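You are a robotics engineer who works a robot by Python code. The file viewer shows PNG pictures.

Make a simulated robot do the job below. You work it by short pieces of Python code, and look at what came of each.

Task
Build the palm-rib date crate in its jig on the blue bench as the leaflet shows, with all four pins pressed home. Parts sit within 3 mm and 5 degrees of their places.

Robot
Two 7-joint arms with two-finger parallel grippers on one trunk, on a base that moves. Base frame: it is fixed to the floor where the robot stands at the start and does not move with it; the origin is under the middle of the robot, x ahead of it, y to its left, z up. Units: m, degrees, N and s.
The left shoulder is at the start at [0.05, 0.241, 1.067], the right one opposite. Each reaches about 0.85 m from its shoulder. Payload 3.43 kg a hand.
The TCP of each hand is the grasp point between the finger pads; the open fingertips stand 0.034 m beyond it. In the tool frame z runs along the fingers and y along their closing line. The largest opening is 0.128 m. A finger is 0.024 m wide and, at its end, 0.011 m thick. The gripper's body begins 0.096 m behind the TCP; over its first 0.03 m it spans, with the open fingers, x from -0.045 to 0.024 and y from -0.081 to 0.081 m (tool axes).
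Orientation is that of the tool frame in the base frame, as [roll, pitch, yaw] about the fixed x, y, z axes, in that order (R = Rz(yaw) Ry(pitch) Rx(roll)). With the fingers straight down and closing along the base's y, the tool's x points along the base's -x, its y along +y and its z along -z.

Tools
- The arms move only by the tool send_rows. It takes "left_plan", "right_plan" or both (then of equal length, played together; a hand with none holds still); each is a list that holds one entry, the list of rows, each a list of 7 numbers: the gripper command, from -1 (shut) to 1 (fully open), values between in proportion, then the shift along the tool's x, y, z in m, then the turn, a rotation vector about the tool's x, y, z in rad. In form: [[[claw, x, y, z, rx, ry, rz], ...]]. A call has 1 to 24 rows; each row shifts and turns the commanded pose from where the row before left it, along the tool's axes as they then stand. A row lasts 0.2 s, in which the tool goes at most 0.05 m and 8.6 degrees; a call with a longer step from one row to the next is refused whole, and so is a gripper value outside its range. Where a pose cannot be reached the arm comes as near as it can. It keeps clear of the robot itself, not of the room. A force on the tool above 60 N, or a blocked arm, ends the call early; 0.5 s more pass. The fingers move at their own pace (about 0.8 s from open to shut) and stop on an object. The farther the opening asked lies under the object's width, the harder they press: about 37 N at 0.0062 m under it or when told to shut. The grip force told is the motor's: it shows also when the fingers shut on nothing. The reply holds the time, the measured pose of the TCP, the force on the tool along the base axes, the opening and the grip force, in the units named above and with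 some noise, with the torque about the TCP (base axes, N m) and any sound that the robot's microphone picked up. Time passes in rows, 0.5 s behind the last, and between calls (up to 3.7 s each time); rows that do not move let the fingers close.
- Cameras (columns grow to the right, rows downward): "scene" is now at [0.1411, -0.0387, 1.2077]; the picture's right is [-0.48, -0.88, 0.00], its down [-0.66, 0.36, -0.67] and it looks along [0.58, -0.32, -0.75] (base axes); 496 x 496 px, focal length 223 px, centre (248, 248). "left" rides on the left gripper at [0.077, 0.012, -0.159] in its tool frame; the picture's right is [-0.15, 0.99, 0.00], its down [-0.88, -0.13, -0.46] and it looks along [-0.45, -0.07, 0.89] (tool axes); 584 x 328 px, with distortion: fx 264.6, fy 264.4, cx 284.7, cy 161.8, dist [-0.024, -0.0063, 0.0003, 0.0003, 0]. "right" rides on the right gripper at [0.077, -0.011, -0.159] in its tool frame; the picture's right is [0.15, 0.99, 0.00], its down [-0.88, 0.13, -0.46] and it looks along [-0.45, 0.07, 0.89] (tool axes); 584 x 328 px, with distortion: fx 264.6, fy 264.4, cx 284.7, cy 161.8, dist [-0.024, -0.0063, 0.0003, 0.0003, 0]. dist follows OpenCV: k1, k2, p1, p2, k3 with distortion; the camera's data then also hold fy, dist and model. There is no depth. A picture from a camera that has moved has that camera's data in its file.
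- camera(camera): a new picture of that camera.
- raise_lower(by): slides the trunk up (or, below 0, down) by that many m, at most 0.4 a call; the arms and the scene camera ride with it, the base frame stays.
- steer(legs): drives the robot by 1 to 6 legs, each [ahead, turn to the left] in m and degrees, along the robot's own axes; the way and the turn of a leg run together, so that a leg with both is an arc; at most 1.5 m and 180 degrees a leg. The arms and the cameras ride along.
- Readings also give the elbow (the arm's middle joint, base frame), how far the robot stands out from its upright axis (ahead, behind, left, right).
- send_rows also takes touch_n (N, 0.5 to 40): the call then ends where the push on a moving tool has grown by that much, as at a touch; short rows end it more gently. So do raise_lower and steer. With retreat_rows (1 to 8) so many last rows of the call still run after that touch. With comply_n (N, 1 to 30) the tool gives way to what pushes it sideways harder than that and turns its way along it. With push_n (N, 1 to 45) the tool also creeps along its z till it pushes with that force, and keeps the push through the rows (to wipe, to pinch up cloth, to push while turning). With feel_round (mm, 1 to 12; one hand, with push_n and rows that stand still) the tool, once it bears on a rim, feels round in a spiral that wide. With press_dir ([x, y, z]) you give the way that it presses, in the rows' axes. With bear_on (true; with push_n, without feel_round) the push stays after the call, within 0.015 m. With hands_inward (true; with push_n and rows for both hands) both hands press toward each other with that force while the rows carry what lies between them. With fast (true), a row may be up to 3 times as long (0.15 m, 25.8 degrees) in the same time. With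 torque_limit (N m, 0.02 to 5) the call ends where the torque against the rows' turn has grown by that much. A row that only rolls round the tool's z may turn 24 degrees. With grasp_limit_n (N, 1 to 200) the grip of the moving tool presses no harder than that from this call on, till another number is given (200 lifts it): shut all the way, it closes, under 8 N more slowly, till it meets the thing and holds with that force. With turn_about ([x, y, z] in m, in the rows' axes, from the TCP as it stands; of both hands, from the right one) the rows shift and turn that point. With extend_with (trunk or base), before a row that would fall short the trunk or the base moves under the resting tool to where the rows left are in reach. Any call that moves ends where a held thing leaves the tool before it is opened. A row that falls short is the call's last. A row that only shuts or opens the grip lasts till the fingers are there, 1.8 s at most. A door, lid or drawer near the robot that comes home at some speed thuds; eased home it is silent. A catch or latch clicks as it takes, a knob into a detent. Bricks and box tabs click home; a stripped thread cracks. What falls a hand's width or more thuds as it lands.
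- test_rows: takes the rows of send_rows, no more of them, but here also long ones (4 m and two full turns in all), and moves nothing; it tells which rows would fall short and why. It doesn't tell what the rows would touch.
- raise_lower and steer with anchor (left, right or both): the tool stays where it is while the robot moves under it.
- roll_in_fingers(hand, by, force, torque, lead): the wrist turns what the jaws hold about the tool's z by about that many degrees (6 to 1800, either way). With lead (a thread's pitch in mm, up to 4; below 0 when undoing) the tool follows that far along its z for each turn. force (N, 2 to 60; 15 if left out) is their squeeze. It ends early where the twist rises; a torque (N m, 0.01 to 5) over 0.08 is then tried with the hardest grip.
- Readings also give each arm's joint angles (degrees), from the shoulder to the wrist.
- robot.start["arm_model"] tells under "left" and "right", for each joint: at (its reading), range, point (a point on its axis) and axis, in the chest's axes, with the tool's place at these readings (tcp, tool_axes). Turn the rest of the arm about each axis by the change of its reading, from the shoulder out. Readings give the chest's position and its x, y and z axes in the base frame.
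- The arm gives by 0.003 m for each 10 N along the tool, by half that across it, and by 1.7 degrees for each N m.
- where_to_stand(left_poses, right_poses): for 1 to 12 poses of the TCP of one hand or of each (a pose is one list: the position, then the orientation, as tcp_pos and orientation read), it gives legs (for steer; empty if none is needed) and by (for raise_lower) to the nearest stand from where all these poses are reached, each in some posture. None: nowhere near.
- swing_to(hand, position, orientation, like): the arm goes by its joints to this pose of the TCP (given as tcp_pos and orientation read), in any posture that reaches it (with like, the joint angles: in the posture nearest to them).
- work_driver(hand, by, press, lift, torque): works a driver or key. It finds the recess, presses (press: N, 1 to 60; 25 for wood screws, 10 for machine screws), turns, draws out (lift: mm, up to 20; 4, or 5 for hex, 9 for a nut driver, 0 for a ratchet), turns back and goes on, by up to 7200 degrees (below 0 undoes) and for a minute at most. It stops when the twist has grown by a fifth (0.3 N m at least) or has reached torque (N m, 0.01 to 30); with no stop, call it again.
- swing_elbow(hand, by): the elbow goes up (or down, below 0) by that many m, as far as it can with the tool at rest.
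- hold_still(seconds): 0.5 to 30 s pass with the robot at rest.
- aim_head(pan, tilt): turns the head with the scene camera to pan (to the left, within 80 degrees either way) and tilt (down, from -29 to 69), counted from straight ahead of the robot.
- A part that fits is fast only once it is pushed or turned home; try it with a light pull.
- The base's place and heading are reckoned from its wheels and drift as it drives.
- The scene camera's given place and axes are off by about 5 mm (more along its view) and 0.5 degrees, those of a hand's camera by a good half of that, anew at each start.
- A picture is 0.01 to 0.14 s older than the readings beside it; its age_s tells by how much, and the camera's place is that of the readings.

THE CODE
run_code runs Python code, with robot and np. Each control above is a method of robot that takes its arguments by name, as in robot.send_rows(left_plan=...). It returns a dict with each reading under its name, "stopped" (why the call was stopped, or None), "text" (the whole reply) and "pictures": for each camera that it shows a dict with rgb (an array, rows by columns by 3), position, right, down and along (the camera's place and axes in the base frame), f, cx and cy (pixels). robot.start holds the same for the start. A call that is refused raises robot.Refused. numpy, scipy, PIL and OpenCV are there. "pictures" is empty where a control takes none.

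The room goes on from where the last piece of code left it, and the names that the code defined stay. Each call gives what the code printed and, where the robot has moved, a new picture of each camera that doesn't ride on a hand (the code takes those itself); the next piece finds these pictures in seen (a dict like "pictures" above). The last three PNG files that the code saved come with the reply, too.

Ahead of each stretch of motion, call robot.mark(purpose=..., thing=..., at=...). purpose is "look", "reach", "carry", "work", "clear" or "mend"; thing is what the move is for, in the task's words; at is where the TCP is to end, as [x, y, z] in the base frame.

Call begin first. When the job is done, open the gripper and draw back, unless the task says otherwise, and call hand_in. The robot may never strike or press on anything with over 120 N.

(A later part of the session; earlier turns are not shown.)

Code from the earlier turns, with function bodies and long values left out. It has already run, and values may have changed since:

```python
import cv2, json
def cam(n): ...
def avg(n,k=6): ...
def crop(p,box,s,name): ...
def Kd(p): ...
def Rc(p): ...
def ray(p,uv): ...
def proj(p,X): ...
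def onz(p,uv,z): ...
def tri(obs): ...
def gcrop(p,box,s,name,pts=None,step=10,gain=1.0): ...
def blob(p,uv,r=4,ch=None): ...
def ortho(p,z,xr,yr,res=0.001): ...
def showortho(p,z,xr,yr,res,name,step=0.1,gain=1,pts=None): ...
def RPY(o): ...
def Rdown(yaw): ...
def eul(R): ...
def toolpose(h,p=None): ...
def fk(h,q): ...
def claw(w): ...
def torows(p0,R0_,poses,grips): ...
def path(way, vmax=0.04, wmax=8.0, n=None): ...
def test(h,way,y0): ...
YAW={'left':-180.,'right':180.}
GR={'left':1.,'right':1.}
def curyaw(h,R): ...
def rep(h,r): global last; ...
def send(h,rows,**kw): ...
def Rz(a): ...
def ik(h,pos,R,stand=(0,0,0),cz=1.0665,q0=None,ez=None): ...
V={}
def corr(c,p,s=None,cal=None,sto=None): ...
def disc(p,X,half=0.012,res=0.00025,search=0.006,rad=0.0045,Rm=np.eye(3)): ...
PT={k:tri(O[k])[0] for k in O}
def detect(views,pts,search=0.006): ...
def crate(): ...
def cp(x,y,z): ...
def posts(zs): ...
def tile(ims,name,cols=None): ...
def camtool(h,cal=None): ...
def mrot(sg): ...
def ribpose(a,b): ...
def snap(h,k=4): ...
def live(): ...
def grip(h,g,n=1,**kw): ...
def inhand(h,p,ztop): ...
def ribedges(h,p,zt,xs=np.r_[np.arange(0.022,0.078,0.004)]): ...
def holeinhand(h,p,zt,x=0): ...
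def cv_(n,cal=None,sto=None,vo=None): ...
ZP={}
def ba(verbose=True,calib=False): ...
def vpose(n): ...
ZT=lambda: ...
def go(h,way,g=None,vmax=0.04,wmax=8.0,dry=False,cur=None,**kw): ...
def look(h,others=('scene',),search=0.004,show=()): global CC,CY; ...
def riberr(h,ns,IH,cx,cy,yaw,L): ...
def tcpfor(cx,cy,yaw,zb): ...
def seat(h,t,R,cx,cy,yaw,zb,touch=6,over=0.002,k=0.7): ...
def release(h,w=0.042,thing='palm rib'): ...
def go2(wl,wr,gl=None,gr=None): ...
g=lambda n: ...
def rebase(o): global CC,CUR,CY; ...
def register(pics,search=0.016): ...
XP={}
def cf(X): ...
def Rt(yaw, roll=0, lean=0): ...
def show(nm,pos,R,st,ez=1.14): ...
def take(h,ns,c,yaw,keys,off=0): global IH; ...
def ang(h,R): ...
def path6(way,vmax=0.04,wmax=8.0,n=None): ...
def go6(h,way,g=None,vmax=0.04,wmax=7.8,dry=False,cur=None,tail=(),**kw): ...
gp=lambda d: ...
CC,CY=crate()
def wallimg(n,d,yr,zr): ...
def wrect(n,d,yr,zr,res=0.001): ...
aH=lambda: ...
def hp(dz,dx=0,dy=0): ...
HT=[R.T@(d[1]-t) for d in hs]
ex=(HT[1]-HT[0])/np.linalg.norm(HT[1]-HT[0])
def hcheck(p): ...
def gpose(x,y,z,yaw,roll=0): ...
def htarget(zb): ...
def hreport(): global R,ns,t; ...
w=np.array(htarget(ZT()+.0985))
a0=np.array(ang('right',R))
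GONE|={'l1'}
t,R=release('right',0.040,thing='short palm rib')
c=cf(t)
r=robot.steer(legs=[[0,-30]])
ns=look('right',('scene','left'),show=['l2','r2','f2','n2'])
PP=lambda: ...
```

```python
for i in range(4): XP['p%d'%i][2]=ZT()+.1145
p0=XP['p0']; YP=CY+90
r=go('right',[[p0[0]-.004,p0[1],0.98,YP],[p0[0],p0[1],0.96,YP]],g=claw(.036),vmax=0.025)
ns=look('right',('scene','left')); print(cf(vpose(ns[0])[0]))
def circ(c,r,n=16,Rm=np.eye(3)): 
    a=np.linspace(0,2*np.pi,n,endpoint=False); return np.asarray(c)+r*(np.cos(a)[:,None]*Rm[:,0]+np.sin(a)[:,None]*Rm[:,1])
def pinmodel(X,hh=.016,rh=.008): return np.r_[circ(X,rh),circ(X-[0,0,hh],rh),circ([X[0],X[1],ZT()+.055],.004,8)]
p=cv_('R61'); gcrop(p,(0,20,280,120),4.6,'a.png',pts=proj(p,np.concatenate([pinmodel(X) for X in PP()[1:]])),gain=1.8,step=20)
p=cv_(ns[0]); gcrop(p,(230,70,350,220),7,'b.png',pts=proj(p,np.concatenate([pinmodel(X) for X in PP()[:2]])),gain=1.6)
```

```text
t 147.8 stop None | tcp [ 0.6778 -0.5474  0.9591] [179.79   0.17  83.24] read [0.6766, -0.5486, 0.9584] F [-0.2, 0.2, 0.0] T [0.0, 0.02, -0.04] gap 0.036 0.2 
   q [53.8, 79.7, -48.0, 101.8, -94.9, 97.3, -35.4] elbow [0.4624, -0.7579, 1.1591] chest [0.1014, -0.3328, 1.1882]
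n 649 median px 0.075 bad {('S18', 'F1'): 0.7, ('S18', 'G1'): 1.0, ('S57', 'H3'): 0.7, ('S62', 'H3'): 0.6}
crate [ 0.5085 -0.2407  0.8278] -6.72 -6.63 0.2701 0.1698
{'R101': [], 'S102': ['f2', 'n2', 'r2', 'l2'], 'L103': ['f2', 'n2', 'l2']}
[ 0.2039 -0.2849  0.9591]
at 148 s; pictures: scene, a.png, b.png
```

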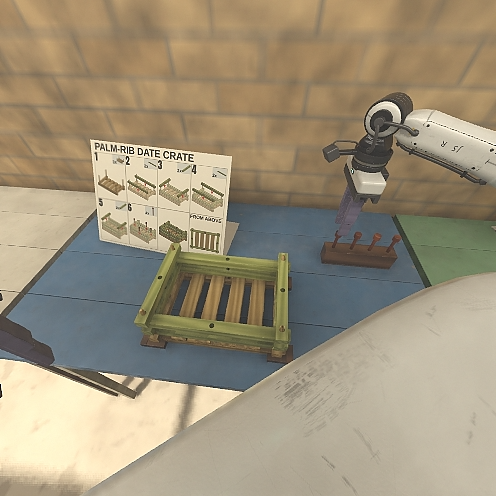

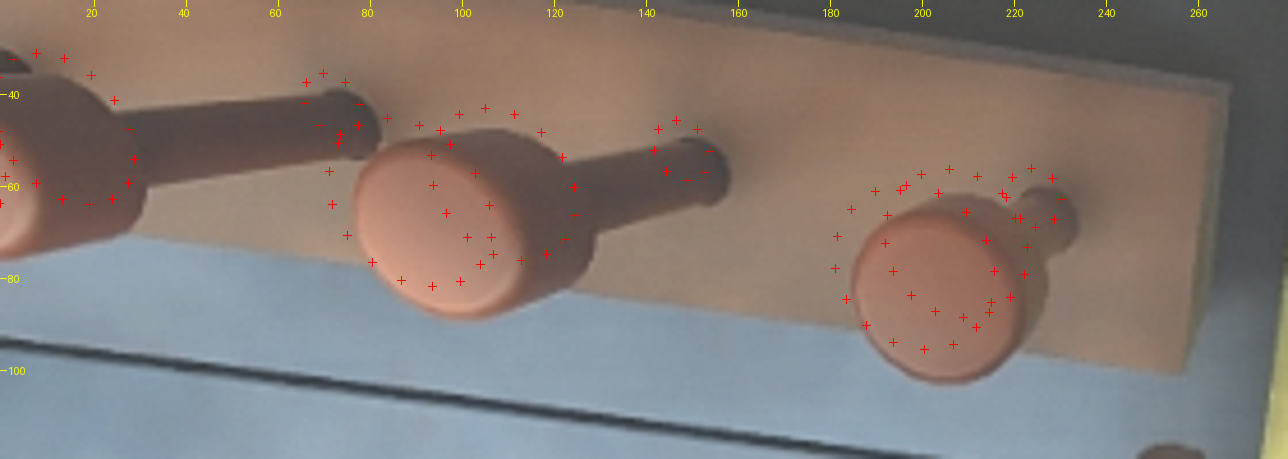

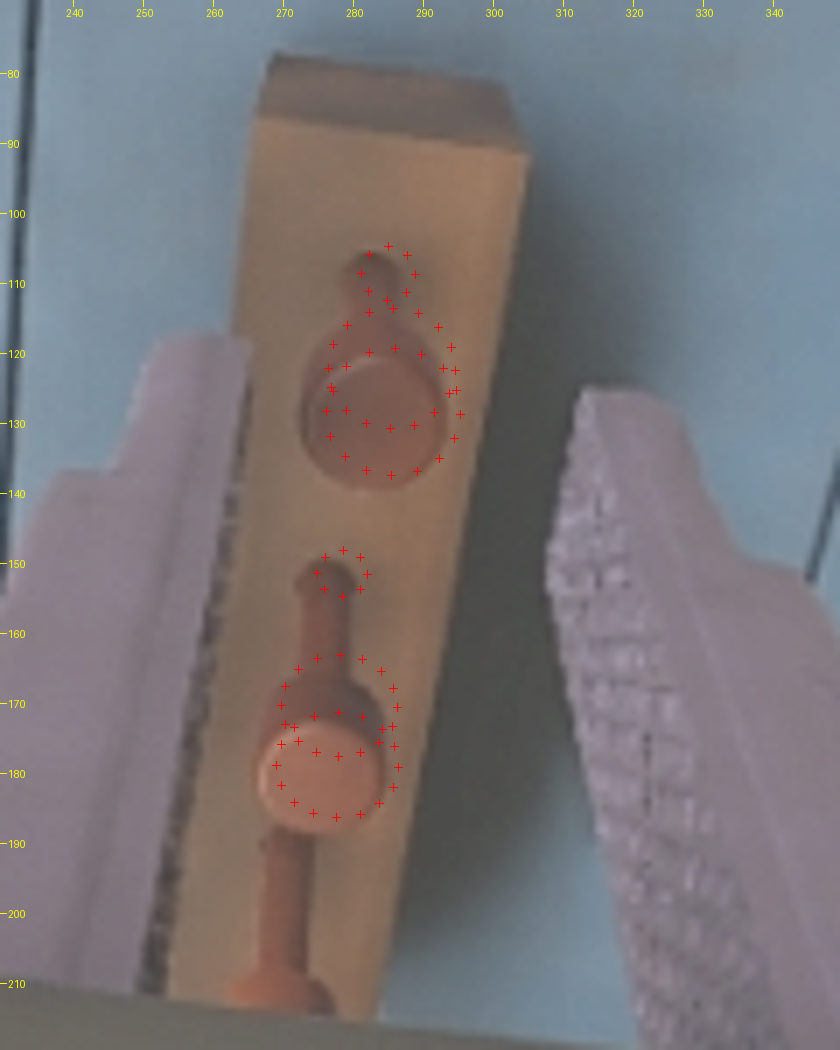

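```python
ZPIN=lambda:ZT()+.1145
def pinpick(n,uv):
    global ZH
    p=cv_(n); X=onz(p,uv,ZPIN()); t,R=vpose(n); print('pin',cf(X))
    r=go6('right',[[X[0],X[1],X[2]+.021,YP]],cur=(t,R),vmax=0.015,tail=[[-1,0,0,0,0,0,0]])
    assert not r['stopped'] and .014<r['right_finger_gap']<.02
    n=snap('right'); t,R=toolpose('right',V[n][2]); ZH=(t[2]+r['right_tcp_pos'][2])/2-X[2]; print('head top at tool z',ZH); return n,t,R
print(cf(onz(cv_(ns[0]),(282.4,109.8),ZT()+.055)))
n1,t,R=pinpick(ns[0],(282.8,129.8))
robot.mark(purpose='carry',thing='pin',at=[*map(float,PT['f2'][:2]),0.935])
r=go6('right',[[t[0],t[1],t[2]+.065,YP]],cur=(t,R),vmax=0.02)
ns=look('right',('scene',))
tile([gcrop(V[n1][2],(240,70,340,190),6,'x.png',gain=1.6),gcrop(V[ns[0]][2],(240,70,340,190),6,'x.png',gain=1.6)],'a.png')
t,R=vpose(ns[0]); gcrop(V[ns[1]][2],(310,185,380,265),10,'b.png',pts=proj(cv_(ns[1]),np.array([t+R[:,2]*(ZH+d) for d in(.016,.10,.11,.12)])))
```

```text
[ 0.2003 -0.2856  0.8528]
pin [ 0.2005 -0.2854  0.9123]
t 149.4 stop None | tcp [ 0.6738 -0.5481  0.9345] [-179.76    0.1    83.3 ] read [0.6733, -0.5472, 0.9335] F [0.2, 0.1, 0.0] T [-0.03, -0.07, -0.03] gap 0.0162 37.1 
   q [50.9, 80.0, -49.5, 102.0, -95.7, 93.3, -35.2] elbow [0.4603, -0.7537, 1.1558] chest [0.1014, -0.3329, 1.1882]
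head top at tool z 0.02168373177592331
t 150.8 stop None | tcp [ 0.6735 -0.5452  1.0005] [-179.92   -0.02   83.26] read [0.6728, -0.5479, 1.0002] F [-0.1, 0.6, -0.1] T [0.0, -0.01, 0.0] gap 0.0162 37.0 
   q [58.0, 78.8, -44.8, 101.7, -93.0, 104.6, -34.7] elbow [0.4649, -0.7521, 1.1605] chest [0.1013, -0.3329, 1.1882]
n 653 median px 0.075 bad {('S18', 'F1'): 0.7, ('S18', 'G1'): 1.0, ('S57', 'H3'): 0.7, ('S62', 'H3'): 0.6}
crate [ 0.5085 -0.2407  0.8278] -6.72 -6.63 0.2701 0.1698
{'R105': [], 'S106': ['f2', 'n2', 'r2', 'l2']}
at 151 s; pictures: scene, x.png, a.png, b.png
```

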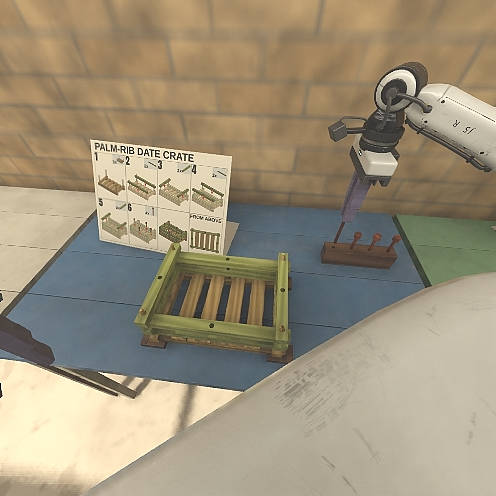

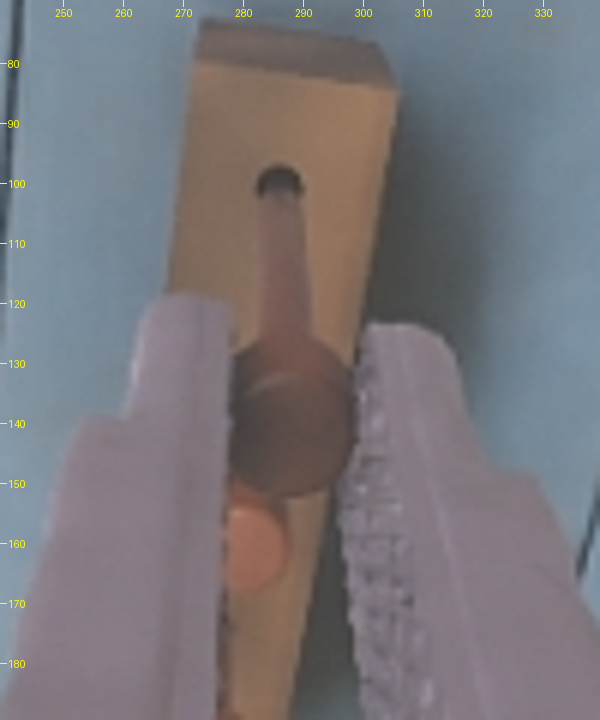

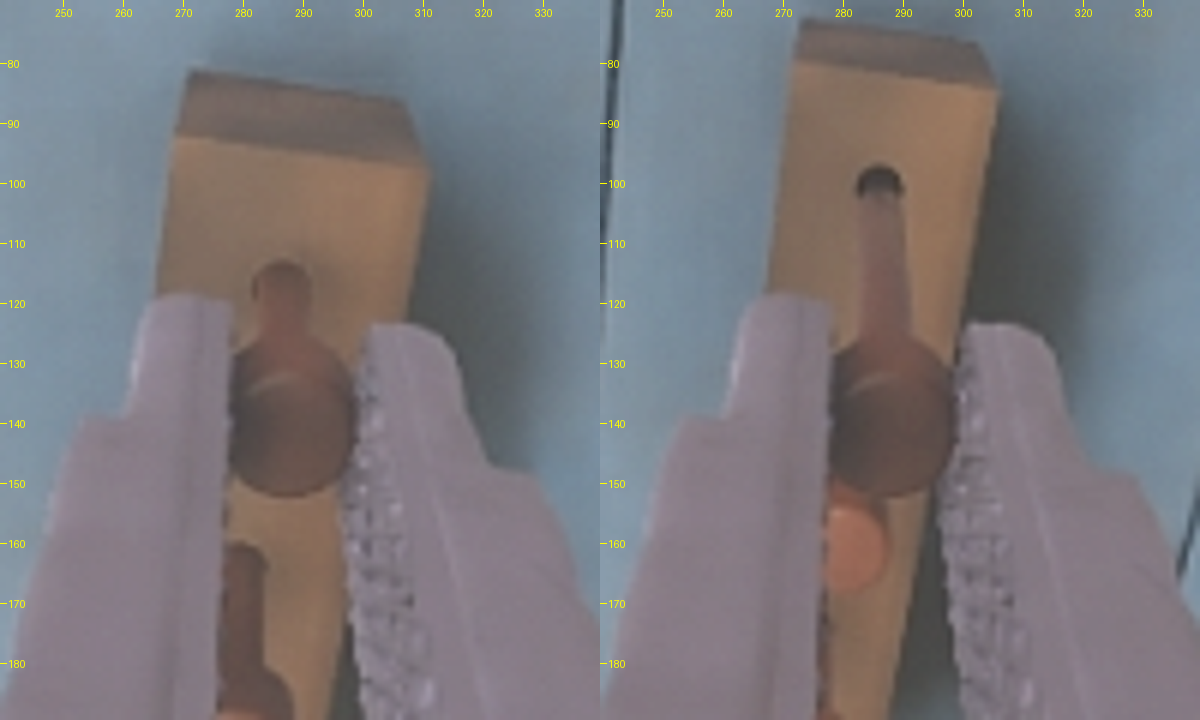

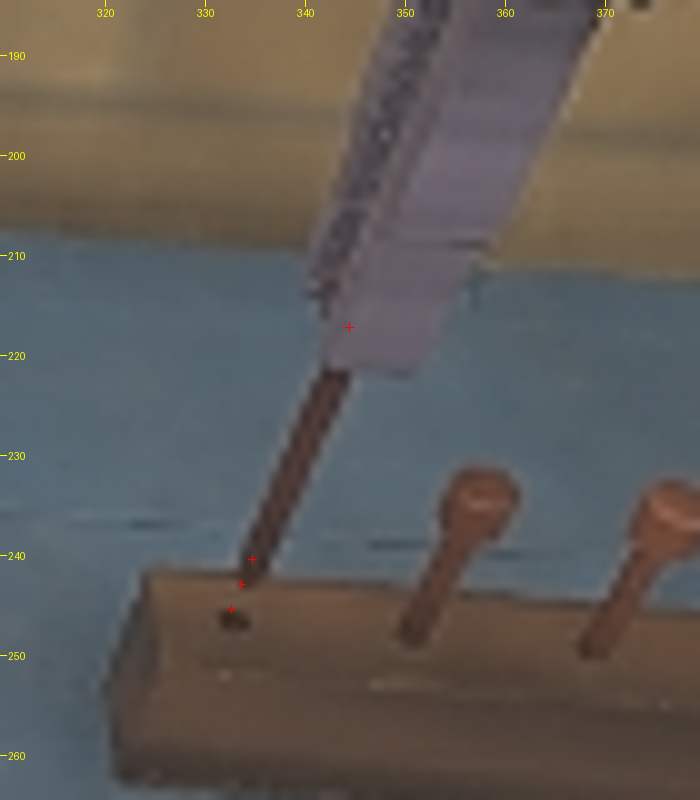

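```python
PL=0.110; HC={'f2':(.085,0,.10),'n2':(-.085,0,.10),'l2':(0,.135,.12),'r2':(0,-.135,.12)}
def shaft(p,t,R,ds):
    rgb=p['rgb'].astype(np.float32); out=[]
    for d in ds:
        X=t+R[:,2]*(ZH+d); e=np.cross(X-p['position'],R[:,2]); e/=np.linalg.norm(e); us=np.arange(-.011,.01101,.0001)
        G=X+us[None,:,None]*e+np.linspace(-.004,.004,7)[:,None,None]*R[:,2]; uv=proj(p,G).astype(np.float32)
        c=cv2.remap(rgb,uv[...,0],uv[...,1],cv2.INTER_CUBIC).mean(0); c=cv2.GaussianBlur(c[None],(0,0),4)[0]; gr=np.linalg.norm(np.gradient(c,axis=0),axis=1)
        red=(c[:,0]-c[:,1])/(c[:,0]+c[:,1]+1); k=np.convolve(red,np.ones(61)/61,'same'); k[np.abs(us)>.004]=-1; u0=us[k.argmax()]
        a=us[(gr*(np.abs(us-u0+.004)<.0025)).argmax()]; b=us[(gr*(np.abs(us-u0-.004)<.0025)).argmax()]
        out.append((d,round((a+b)*500,1),round((b-a)*1000,1)))
    return (R.T@e).round(2),[tuple(map(float,o)) for o in out]
def pinlook(k):
    global ns,t,R
    ns=look('right',('scene','left')); t,R=vpose(ns[0]); tip=t+R[:,2]*(ZH+PL); hx,hy,hz=HC[k]
    print('axis tip vs plan',((cf(tip)-[hx,hy,ZT()+hz])*1000).round(1),'top hole vs plan',((cf(PT[k])-[hx,hy,ZT()+hz])*1000).round(1),'read-vis',((last['right_tcp_pos']-t)*1000).round(1),'ang',np.round(ang('right',R),2))
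    ims=[]
    for v in ns:
        p=cv_(v); u=proj(p,t+R[:,2]*(ZH+.075)); H_,W_=p['rgb'].shape[:2]
        if not(8<u[0]<W_-8 and 8<u[1]<H_-8): continue
        print(v,*shaft(p,t,R,[.045,.06,.075,.09,.098]))
        b=(int(u[0])-24,int(u[1])-40,int(u[0])+24,int(u[1])+40)
        ims.append(gcrop(p,b,9,'/tmp/x.jpg',pts=proj(p,np.array([t+R[:,2]*(ZH+d) for d in(0,.06,PL)]+[PT[k]])),gain=1.4))
    tile(ims,'a.png')
def pincarry(k,pre=()):
    hx,hy,hz=HC[k]; t,R=toolpose('right'); c=cf(t); zc=ZT()+.147+ZH+PL; e=np.array([hx,hy]); u=(e-c[:2])/np.linalg.norm(e-c[:2])
    robot.mark(purpose='carry',thing='pin',at=[*map(float,cp(hx,hy,ZT()+hz+.016+ZH))])
    return go6('right',list(pre)+[[*cp(*(c[:2]+u*.09),zc-.004),YP],[*cp(*(e-u*.04),zc),YP],[*cp(hx,hy,ZT()+hz+.016+ZH+PL),YP]])
r=pincarry('f2'); pinlook('f2')
```

```text
t 153.3 stop None | tcp [ 0.5892 -0.2525  1.0431] [179.65  -0.07  83.26] read [0.5901, -0.2533, 1.0422] F [0.2, -0.1, -0.5] T [0.0, -0.02, 0.0] gap 0.0162 37.0 
   q [99.2, 37.3, -86.0, 97.7, -81.7, 98.4, 6.5] elbow [0.5668, -0.5495, 1.2278] chest [0.1013, -0.3329, 1.1881]
n 663 median px 0.075 bad {('S18', 'F1'): 0.7, ('S18', 'G1'): 1.0, ('S57', 'H3'): 0.7, ('S62', 'H3'): 0.6}
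crate [ 0.5083 -0.2408  0.8278] -6.75 -6.67 0.2701 0.1698
{'R107': ['f2', 'n2', 'r2'], 'S108': ['f2', 'n2', 'r2', 'l2'], 'L109': ['f2', 'n2', 'l2']}
axis tip vs plan [-1.4 -1.7 13.5] top hole vs plan [-0.3 -0.6  0.3] read-vis [-0.1 -0.9 -0.9] ang [83.3  -0.35  0.07]
R107 [0.19 0.98 0.  ] [(0.045, 0.8, 9.5), (0.06, 1.2, 10.2), (0.075, 0.1, 8.2), (0.09, 0.3, 8.4), (0.098, 0.3, 8.7)]
S108 [ 0.97 -0.25  0.  ] [(0.045, -0.5, 8.6), (0.06, 0.3, 8.9), (0.075, 0.7, 10.5), (0.09, -0.7, 6.5), (0.098, 1.9, 11.2)]
L109 [0.93 0.36 0.  ] [(0.045, -0.4, 21.3), (0.06, -1.1, 8.9), (0.075, -0.3, 7.8), (0.09, -0.2, 7.7), (0.098, -0.1, 7.6)]
at 153 s; pictures: scene, a.png
```

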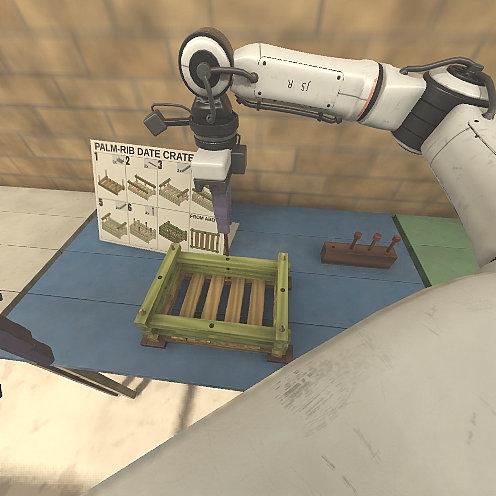

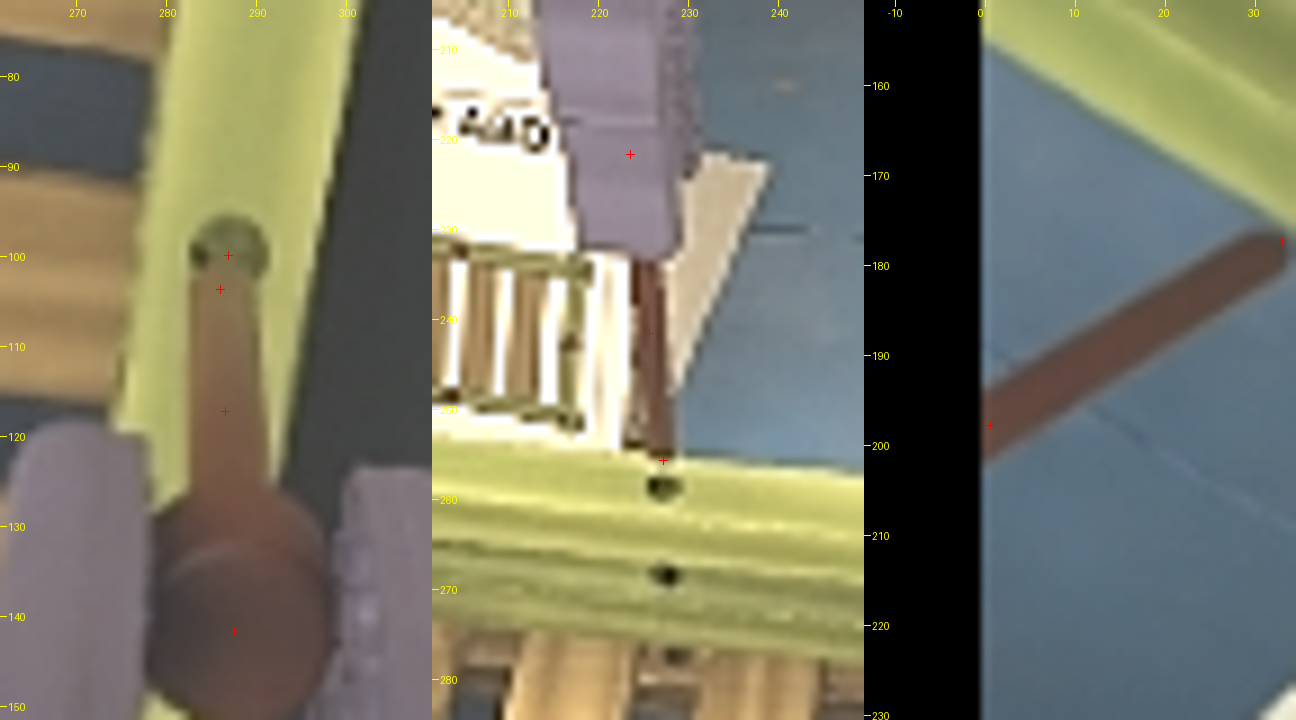

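```python
def gapnow(k,r=None):
    r=r or last; t,R=toolpose('right'); g=(t[2]+r['right_tcp_pos'][2])/2-ZH-.016-ZT()-HC[k][2]
    snd=[l for l in r['text'].split('\n') if any(w in l.lower() for w in('sound','click','heard','microph','thud','felt','went','slid','slip'))]
    print('head over rib mm',round(g*1000,1),snd); return g
def pinin(k,off=(0,0,0),touch=5,kk=0.8):
    hx,hy,hz=HC[k]; aim=(cp(hx,hy,0)+2*PT[k])[:2]/3; a0=np.array(ang('right',R)); a1=a0+0.6*(np.array([a0[0],0,0])-a0); Q=Rt(*a1)
    tp=np.array([off[0],off[1],ZH+PL]); tip=t+R@tp; xy=tip[:2]+kk*(aim-tip[:2])
    zs=np.linspace(tip[2]-.003,ZT()+hz-.094,10)
    r=send('right',torows(t,R,[(np.r_[xy,z]-Q@tp,Q) for z in zs],[-1]*10),touch_n=touch); gapnow(k); return r
r=pinin('f2',(-.0002,.0003))
s=snap('scene');n=snap('right');l=snap('left')
tile([gcrop(V[s][2],(195,215,265,295),8,'x.jpg'),gcrop(V[n][2],(250,90,320,170),8,'x.jpg',gain=1.4)],'a.png')
```

```text
t 156.8 stop stopped in row 7 (right hand): the force on the tool changed by as much as was asked; the commanded pose now lies on the row's line, as far along as the tool got | tcp [ 0.5919 -0.2512  0.9809] [179.78  -0.06  83.22] read [0.5922, -0.2526, 0.9786] F [0.1, 0.4, -1.9] T [0.0, 0.02, 0.01] gap 0.0162 37.0 
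   q [92.9, 37.9, -88.9, 99.2, -87.5, 92.4, 6.6] elbow [0.5694, -0.5523, 1.2038] chest [0.1014, -0.3328, 1.188]
head over rib mm 44.2 []
at 157 s; pictures: scene, a.png
```

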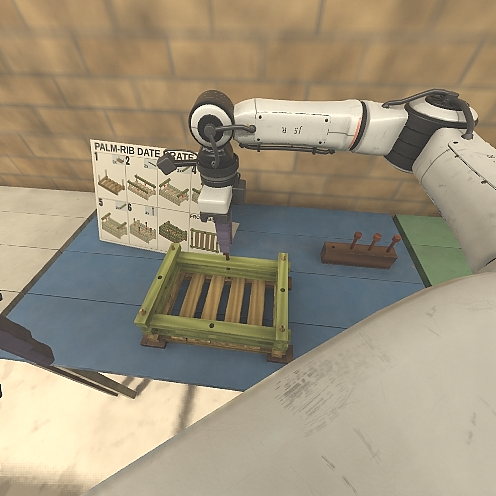

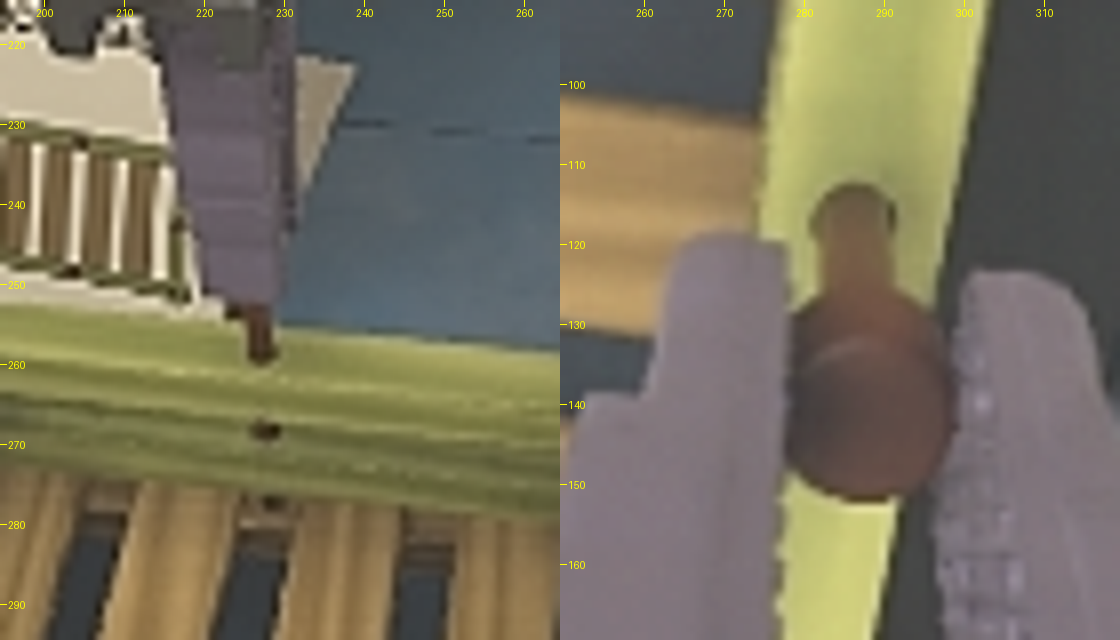

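```python
detect([s,n,l],['n2','r2','l2'],0.003); ba(False); t,R=vpose(n); print(r['text'])
print('tip',cf(t+R[:,2]*(ZH+PL))-[0,0,ZT()],'head',cf(t+R[:,2]*ZH)-[0,0,ZT()],'f1',cf(PT['f1']),'f2',cf(PT['f2']))
ims=[]
for v in('S108',s,'L109',l):
    p=cv_(v); u=proj(p,PT['f1']); b=(int(u[0])-25,int(u[1])-20,int(u[0])+25,int(u[1])+20); ims.append(gcrop(p,b,12,'x.jpg',gain=1.8))
tile(ims,'a.png',2)
```

```text
n 669 median px 0.075 bad {('S18', 'F1'): 0.7, ('S18', 'G1'): 1.0, ('S57', 'H3'): 0.7, ('S62', 'H3'): 0.6}
t: 156.8
left_tcp_pos: [0.3102, -0.0282, 1.0609]
left_orientation: [-179.7, 0.0, -136.5]
left_force: [-0.4, -0.4, -0.8]
left_wrist_torque: [0.0, 0.0, -0.01]
left_finger_gap: 0.0423
left_gripper_force: 0.1
left_joint angles: [107.9, 48.5, -86.3, 127.6, -70.1, 95.8, -84.4]
left_elbow: [0.1107, 0.1963, 1.2539]
right_tcp_pos: [0.5922, -0.2526, 0.9786]
right_orientation: [179.7, -0.1, 83.2]
right_force: [0.1, 0.4, -1.9]
right_wrist_torque: [0.0, 0.02, 0.01]
right_finger_gap: 0.0162
right_gripper_force: 37.0
right_joint angles: [92.9, 37.9, -88.9, 99.2, -87.5, 92.4, 6.6]
right_elbow: [0.5694, -0.5523, 1.2038]
right joints allow a turn about the tool's z of: [160.0, -170.0]
trunk travel left (down, up): [-0.36, 0.041]
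robot x, y, heading: [0.1036, -0.3328, 28.8]
stands out: [0.535, 0.28, 0.52, 0.476]
chest position: [0.1014, -0.3328, 1.188]
chest axes: [[0.8792, 0.4764, -0.0001], [-0.4764, 0.8792, 0.0], [0.0001, 0.0, 1.0]]
head pan, tilt: [-28.6, 48.2]
stopped in row 7 (right hand): the force on the tool changed by as much as was asked; the commanded pose now lies on the row's line, as far along as the tool got
tip [ 0.0853 -0.0001  0.0509] head [ 0.0848 -0.0003  0.1609] f1 [0.085  0.0008 0.8581] f2 [ 0.0847 -0.0006  0.8982]
at 157 s; pictures: a.png
```

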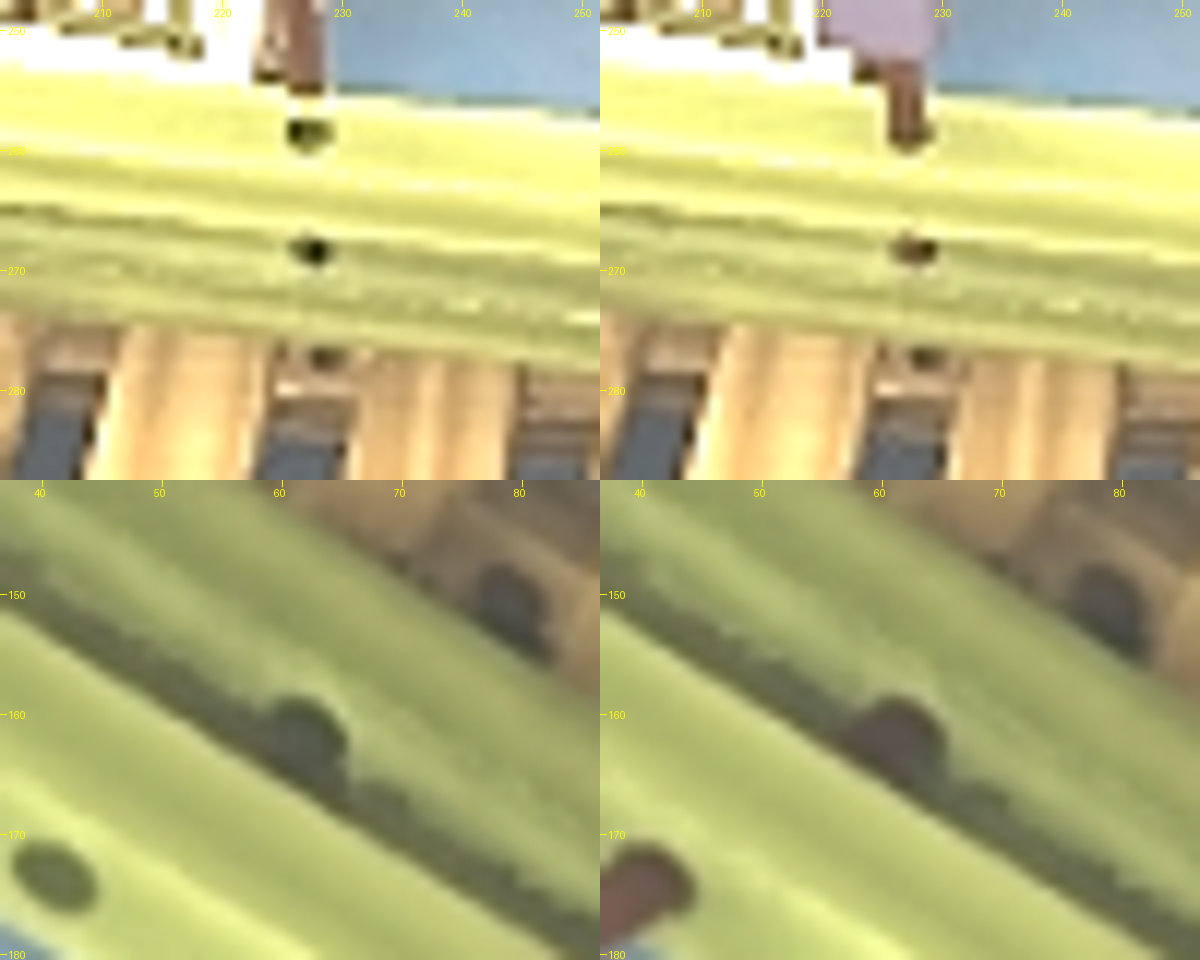

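```python
def dz(h,d,step=0.008,g=None,**kw):
    t,R=toolpose(h); N=max(1,int(np.ceil(abs(d)/step))); v=R.T@[0,0,d/N]
    return send(h,[[float(GR[h] if g is None else g),*map(float,v),0,0,0]]*N,**kw)
r=dz('right',-0.046,touch_n=18); gapnow('f2')
s=snap('scene');n=snap('right');l=snap('left')
tile([gcrop(V[s][2],(195,215,265,295),8,'x.jpg'),gcrop(V[n][2],(250,90,320,170),8,'x.jpg',gain=1.4)],'a.png'); gcrop(V[l][2],(0,125,110,215),8,'b.png',gain=1.8)
```

```text
t 159.0 stop None | tcp [ 0.5912 -0.2505  0.9391] [179.61   0.04  83.37] read [0.5914, -0.2512, 0.9387] F [-0.8, -1.9, 7.8] T [-0.1, 0.11, 0.0] gap 0.0162 37.1 
   q [88.8, 37.8, -91.0, 99.3, -91.5, 88.5, 6.6] elbow [0.5679, -0.5506, 1.1812] chest [0.1018, -0.3321, 1.1891]
head over rib mm 3.3 []
at 159 s; pictures: scene, a.png, b.png
```

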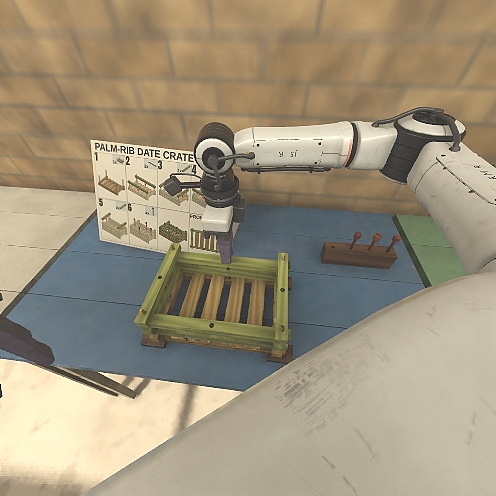

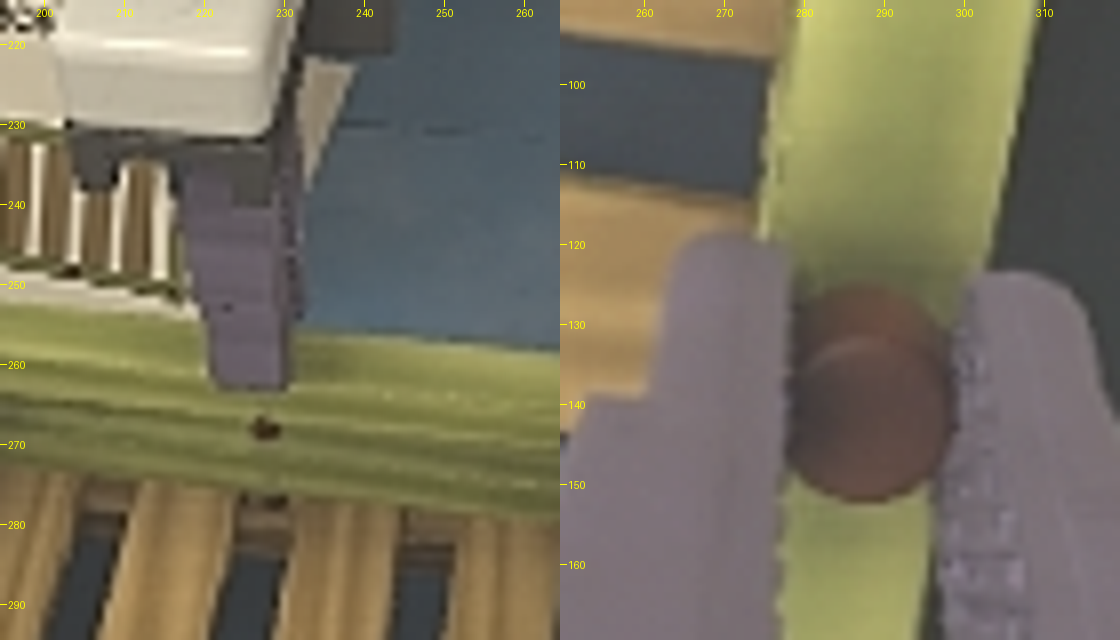

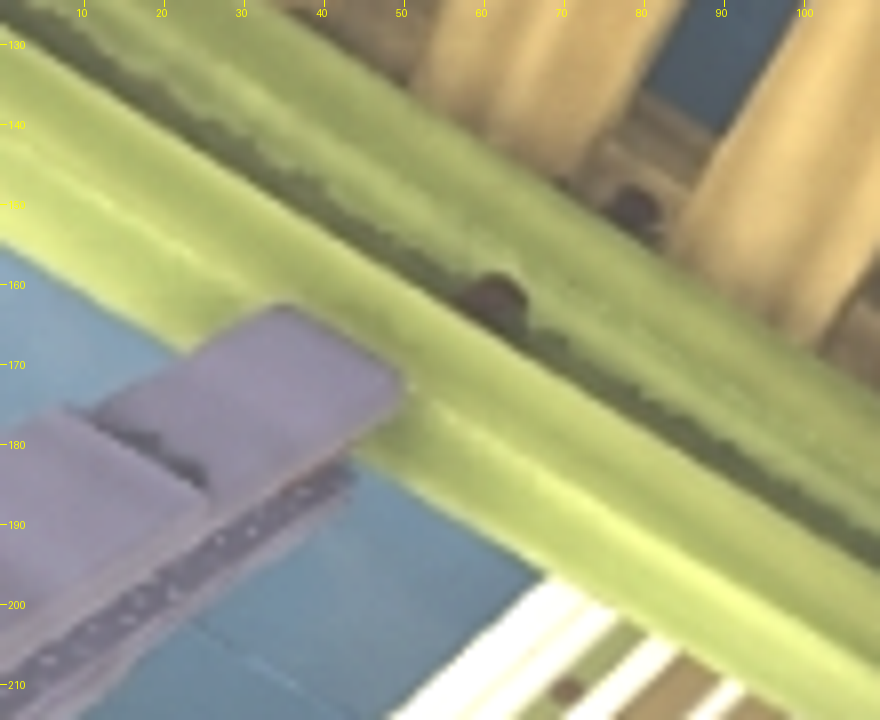

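```python
robot.mark(purpose='work',thing='pin',at=[*map(float,cp(.085,0,ZT()+.116+ZH))])
r=dz('right',-0.009,step=0.0025,touch_n=25); gapnow('f2')
n=snap('right')
gcrop(V[n][2],(250,90,320,170),8,'a.png',gain=1.4)
```

```text
t 160.0 stop None | tcp [ 0.5914 -0.2503  0.9354] [179.69   0.    83.33] read [0.5907, -0.252, 0.9347] F [-1.2, -3.4, 15.9] T [-0.19, 0.17, 0.02] gap 0.0162 37.4 
   q [88.3, 37.8, -91.2, 99.1, -92.0, 88.0, 6.5] elbow [0.5701, -0.5552, 1.1789] chest [0.1012, -0.3333, 1.1879]
head over rib mm -0.6 []
at 160 s; pictures: scene, a.png
```

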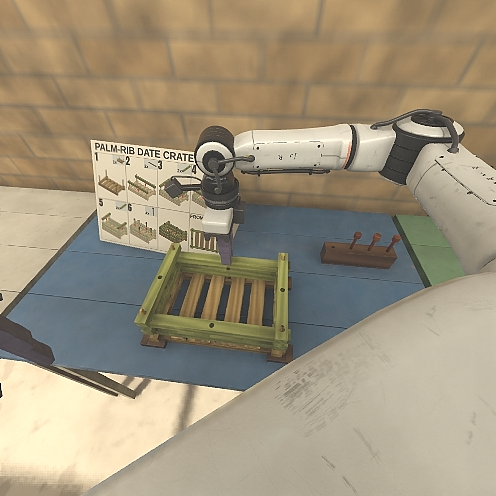

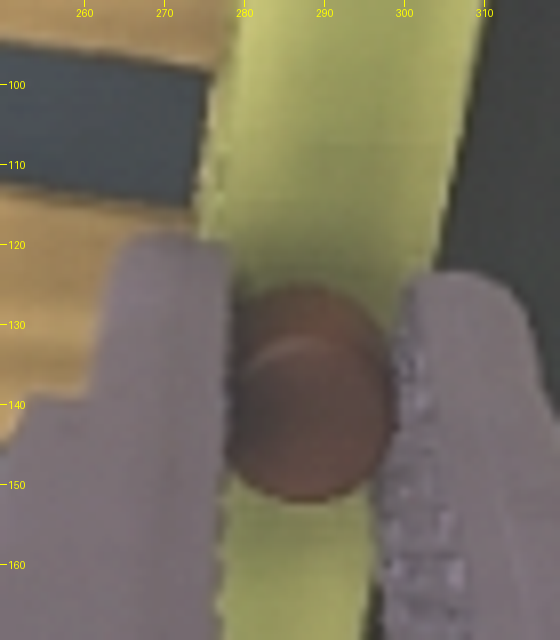

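```python
r=dz('right',-0.006,step=0.003,touch_n=20); gapnow('f2')
n2=snap('right')
tile([gcrop(V[n][2],(250,90,320,170),8,'x.jpg',gain=1.4),gcrop(V[n2][2],(250,90,320,170),8,'x.jpg',gain=1.4)],'a.png')
```

```text
t 160.7 stop None | tcp [ 0.5915 -0.2504  0.9353] [179.68  -0.02  83.34] read [0.5907, -0.252, 0.9346] F [-1.6, -5.0, 26.2] T [-0.29, 0.25, 0.01] gap 0.0162 36.9 
   q [88.1, 37.7, -91.1, 98.8, -92.0, 88.0, 6.4] elbow [0.5701, -0.5552, 1.1789] chest [0.1005, -0.3337, 1.189]
head over rib mm -0.7 ['heard: snap']
at 161 s; pictures: scene, a.png
```

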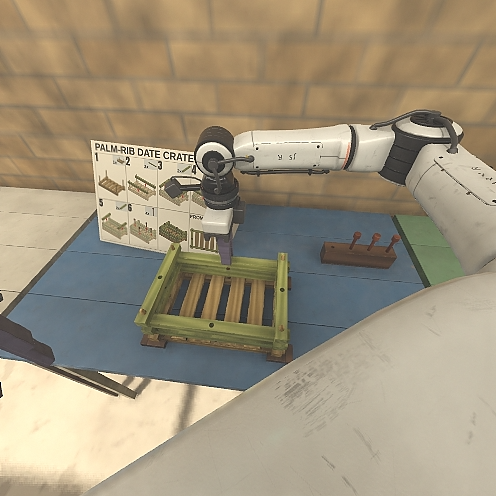

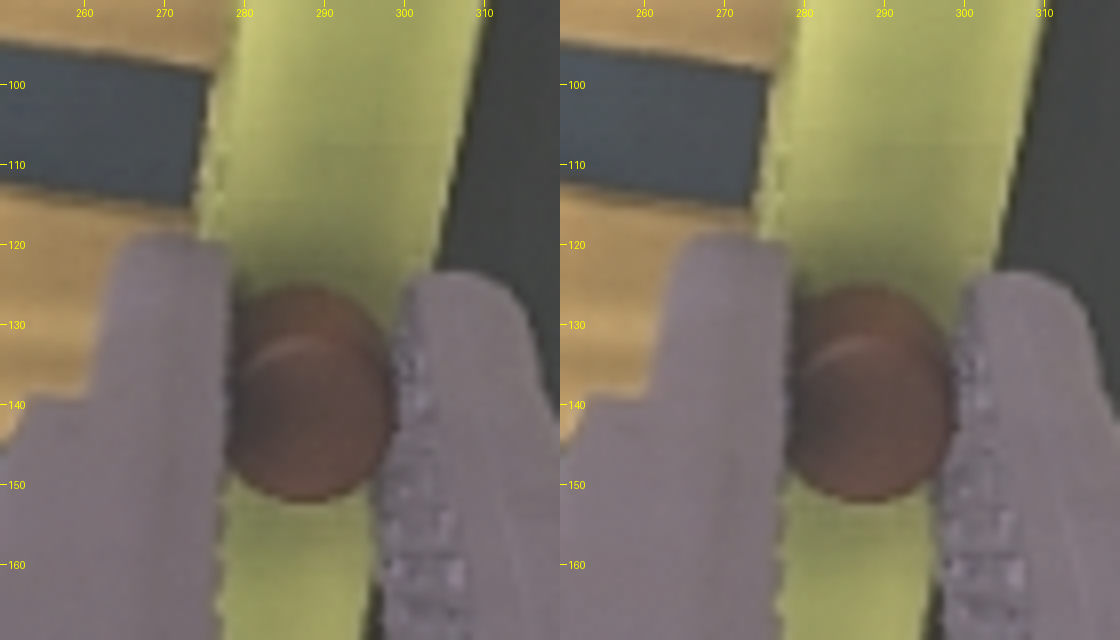

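```python
r=dz('right',0.017,step=0.006); gapnow('f2')
```

```text
t 161.7 stop None | tcp [ 0.5929 -0.2508  0.9361] [179.69  -0.1   83.37] read [0.5906, -0.2518, 0.9349] F [0.3, 1.0, -4.8] T [0.06, -0.03, -0.01] gap 0.0162 36.5 
   q [88.4, 38.1, -90.9, 99.6, -91.8, 88.3, 6.7] elbow [0.5695, -0.555, 1.1818] chest [0.1024, -0.3323, 1.1879]
head over rib mm -0.1 []
at 162 s; pictures: scene
```

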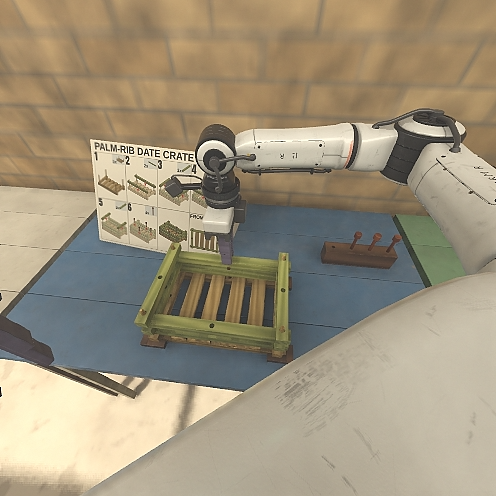

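```python
def findpin(n,i):
    p=cv_(n); rgb=p['rgb'].astype(np.float32); red=(rgb[...,0]-2*rgb[...,1]+rgb[...,2])/(rgb.sum(2)+1); X0=cp(.2003,-.2854-.05*i,ZPIN()); best=None
    a=np.linspace(0,2*np.pi,40,endpoint=False); d=np.c_[np.cos(a),np.sin(a),0*a]; tow=d@(p['position']-X0)>0; zz=np.where(tow,-.016,-.0007)[:,None]*np.array([0,0,1])
    sm=lambda G:cv2.remap(red,*np.moveaxis(proj(p,G[None]).astype(np.float32),-1,0),cv2.INTER_LINEAR).mean()
    for dx in np.arange(-.006,.0061,.0003):
        for dy in np.arange(-.006,.0061,.0003):
            X=X0+[dx,dy,0]; sc=sm(X+zz+d*.0073)-sm(X+zz+d*.0103)
            if best is None or sc>best[0]: best=(sc,X)
    X=best[1]; print('pin',i,cf(X),round(float(best[0]),3)); gcrop(p,(240,85,330,185),7,'a.png',pts=proj(p,circ(X,.009)),gain=1.6); return proj(p,X)
def nextpin(i,k):
    global ns
    GONE.add(k); t,R=release('right',0.036,thing='pin'); X=cp(.2003,-.2854-.05*i,0); u=(X-t)[:2]/np.linalg.norm((X-t)[:2])
    robot.mark(purpose='reach',thing='pin',at=[*map(float,X[:2]),0.934])
    go6('right',[[t[0],t[1],t[2]+.028,YP],[*(t[:2]+u*.05),max(.992,t[2]+.042),YP],[*(X[:2]-u*.035),.985,YP],[X[0],X[1],.96,YP]])
    ns=look('right',('scene','left')); gcrop(V[ns[1]][2],(120,220,310,370),6,'b.png'); print([cf(PT[k]) for k in HC])
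    return findpin(ns[0],i)
uv=nextpin(1,'f2')
```

```text
t 165.6 stop None | tcp [ 0.674  -0.5973  0.959 ] [-179.76   -0.11   83.12] read [0.6723, -0.5977, 0.9582] F [-0.7, 0.9, 0.2] T [0.02, 0.02, -0.01] gap 0.0362 0.0 
   q [85.7, 88.5, -84.7, 100.8, -89.6, 91.2, -42.6] elbow [0.4349, -0.7804, 1.1896] chest [0.1021, -0.3323, 1.1882]
n 674 median px 0.075 bad {('S18', 'F1'): 0.7, ('S18', 'G1'): 1.0, ('S57', 'H3'): 0.7, ('S62', 'H3'): 0.6}
crate [ 0.5083 -0.2409  0.8279] -6.77 -6.69 0.2701 0.1698
{'R118': [], 'S119': ['n2', 'r2', 'l2'], 'L120': ['n2', 'l2']}
[array([ 0.0847, -0.0006,  0.8982]), array([-0.0856,  0.001 ,  0.8979]), array([0.0001, 0.1346, 0.9182]), array([-0.0008, -0.1352,  0.9179])]
pin 1 [ 0.2018 -0.3355  0.9124] 0.035
at 166 s; pictures: scene, b.png, a.png
```

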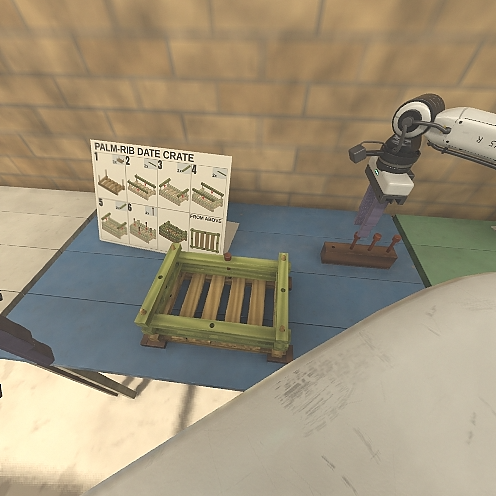

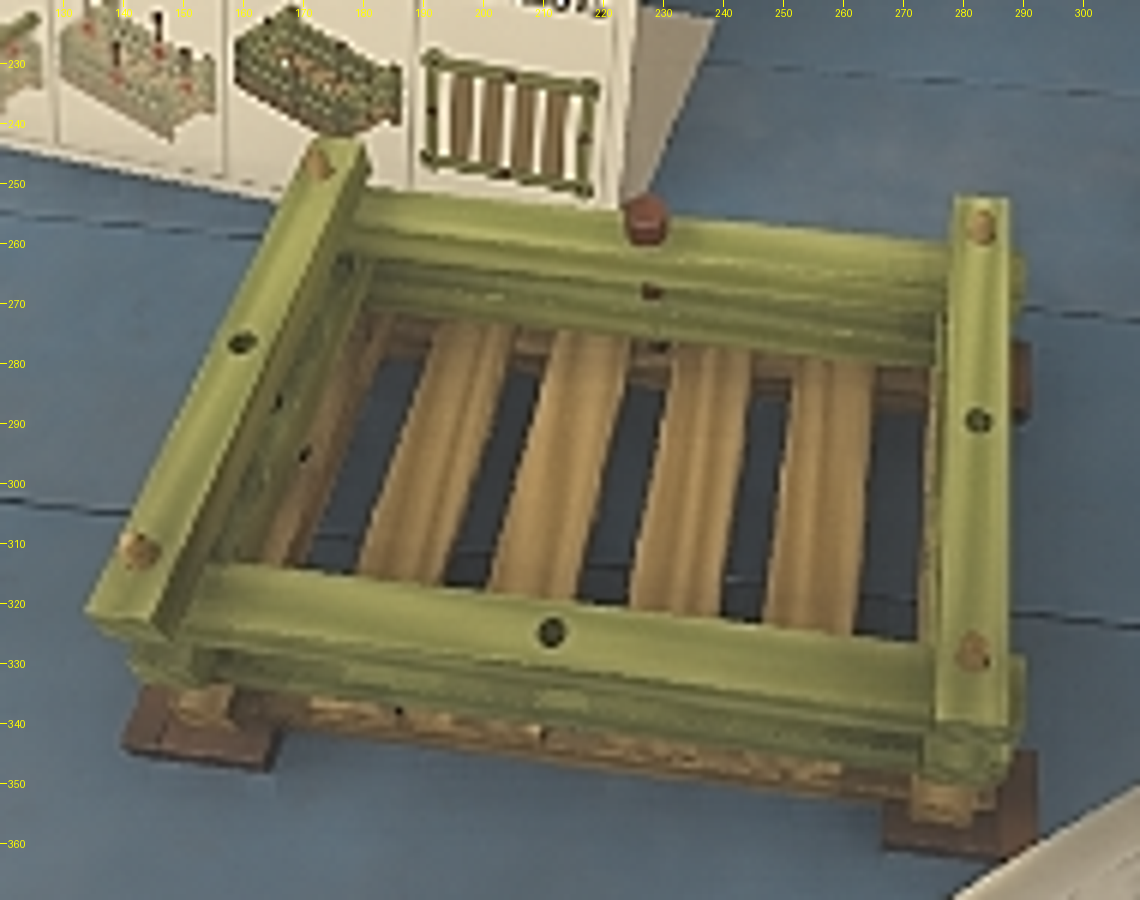

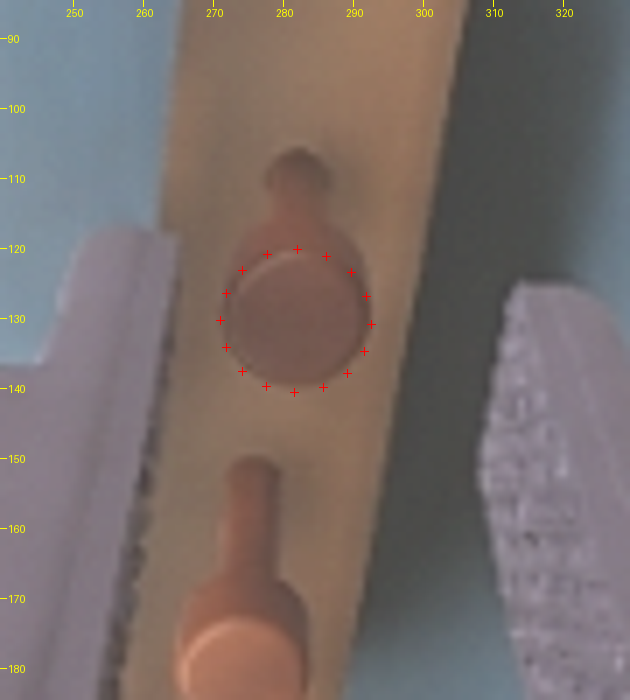

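```python
n1,t,R=pinpick(ns[0],uv)
r=pincarry('l2',pre=[[t[0],t[1],t[2]+.065,YP]]); pinlook('l2')
```

```text
pin [ 0.2018 -0.3355  0.9124]
t 167.2 stop None | tcp [ 0.6661 -0.5973  0.935 ] [-179.87   -0.09   83.79] read [0.6667, -0.5963, 0.9323] F [0.9, 0.0, -0.4] T [-0.01, -0.07, 0.02] gap 0.0165 36.8 
   q [82.9, 89.4, -86.4, 102.5, -90.7, 86.7, -42.3] elbow [0.4299, -0.7799, 1.1861] chest [0.1023, -0.3324, 1.1882]
head top at tool z 0.021207947763903112
t 171.1 stop None | tcp [ 0.524  -0.105   1.0632] [179.94   0.06  83.34] read [0.5222, -0.1075, 1.0611] F [-0.5, -0.2, -0.1] T [0.02, -0.04, 0.02] gap 0.0164 37.5 
   q [100.7, 9.2, -84.9, 77.2, -81.3, 98.9, 14.3] elbow [0.5395, -0.4014, 1.2478] chest [0.1009, -0.3336, 1.19]
n 680 median px 0.075 bad {('S18', 'F1'): 0.7, ('S18', 'G1'): 1.0, ('S57', 'H3'): 0.7, ('S62', 'H3'): 0.6}
crate [ 0.5083 -0.241   0.8279] -6.77 -6.69 0.2701 0.1698
{'R122': ['n2'], 'S123': ['n2', 'r2', 'l2'], 'L124': ['n2', 'l2']}
axis tip vs plan [-0.1  2.5 13.5] top hole vs plan [ 0.1 -0.5  0.3] read-vis [-2.1 -3.2 -1.6] ang [83.34 -0.06 -0.05]
R122 [ 0.19  0.98 -0.  ] [(0.045, 0.5, 8.5), (0.06, 0.6, 8.0), (0.075, 1.0, 8.1), (0.09, 1.3, 8.4), (0.098, 1.2, 8.7)]
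S123 [ 0.75 -0.66  0.  ] [(0.045, -0.8, 7.8), (0.06, -0.9, 7.8), (0.075, -1.0, 7.5), (0.09, -1.0, 7.2), (0.098, -1.1, 7.2)]
L124 [ 1. -0. -0.] [(0.045, -1.1, 8.2), (0.06, -1.0, 8.1), (0.075, -0.9, 8.0), (0.09, -0.7, 8.0), (0.098, -0.8, 7.9)]
at 171 s; pictures: scene, a.png
```

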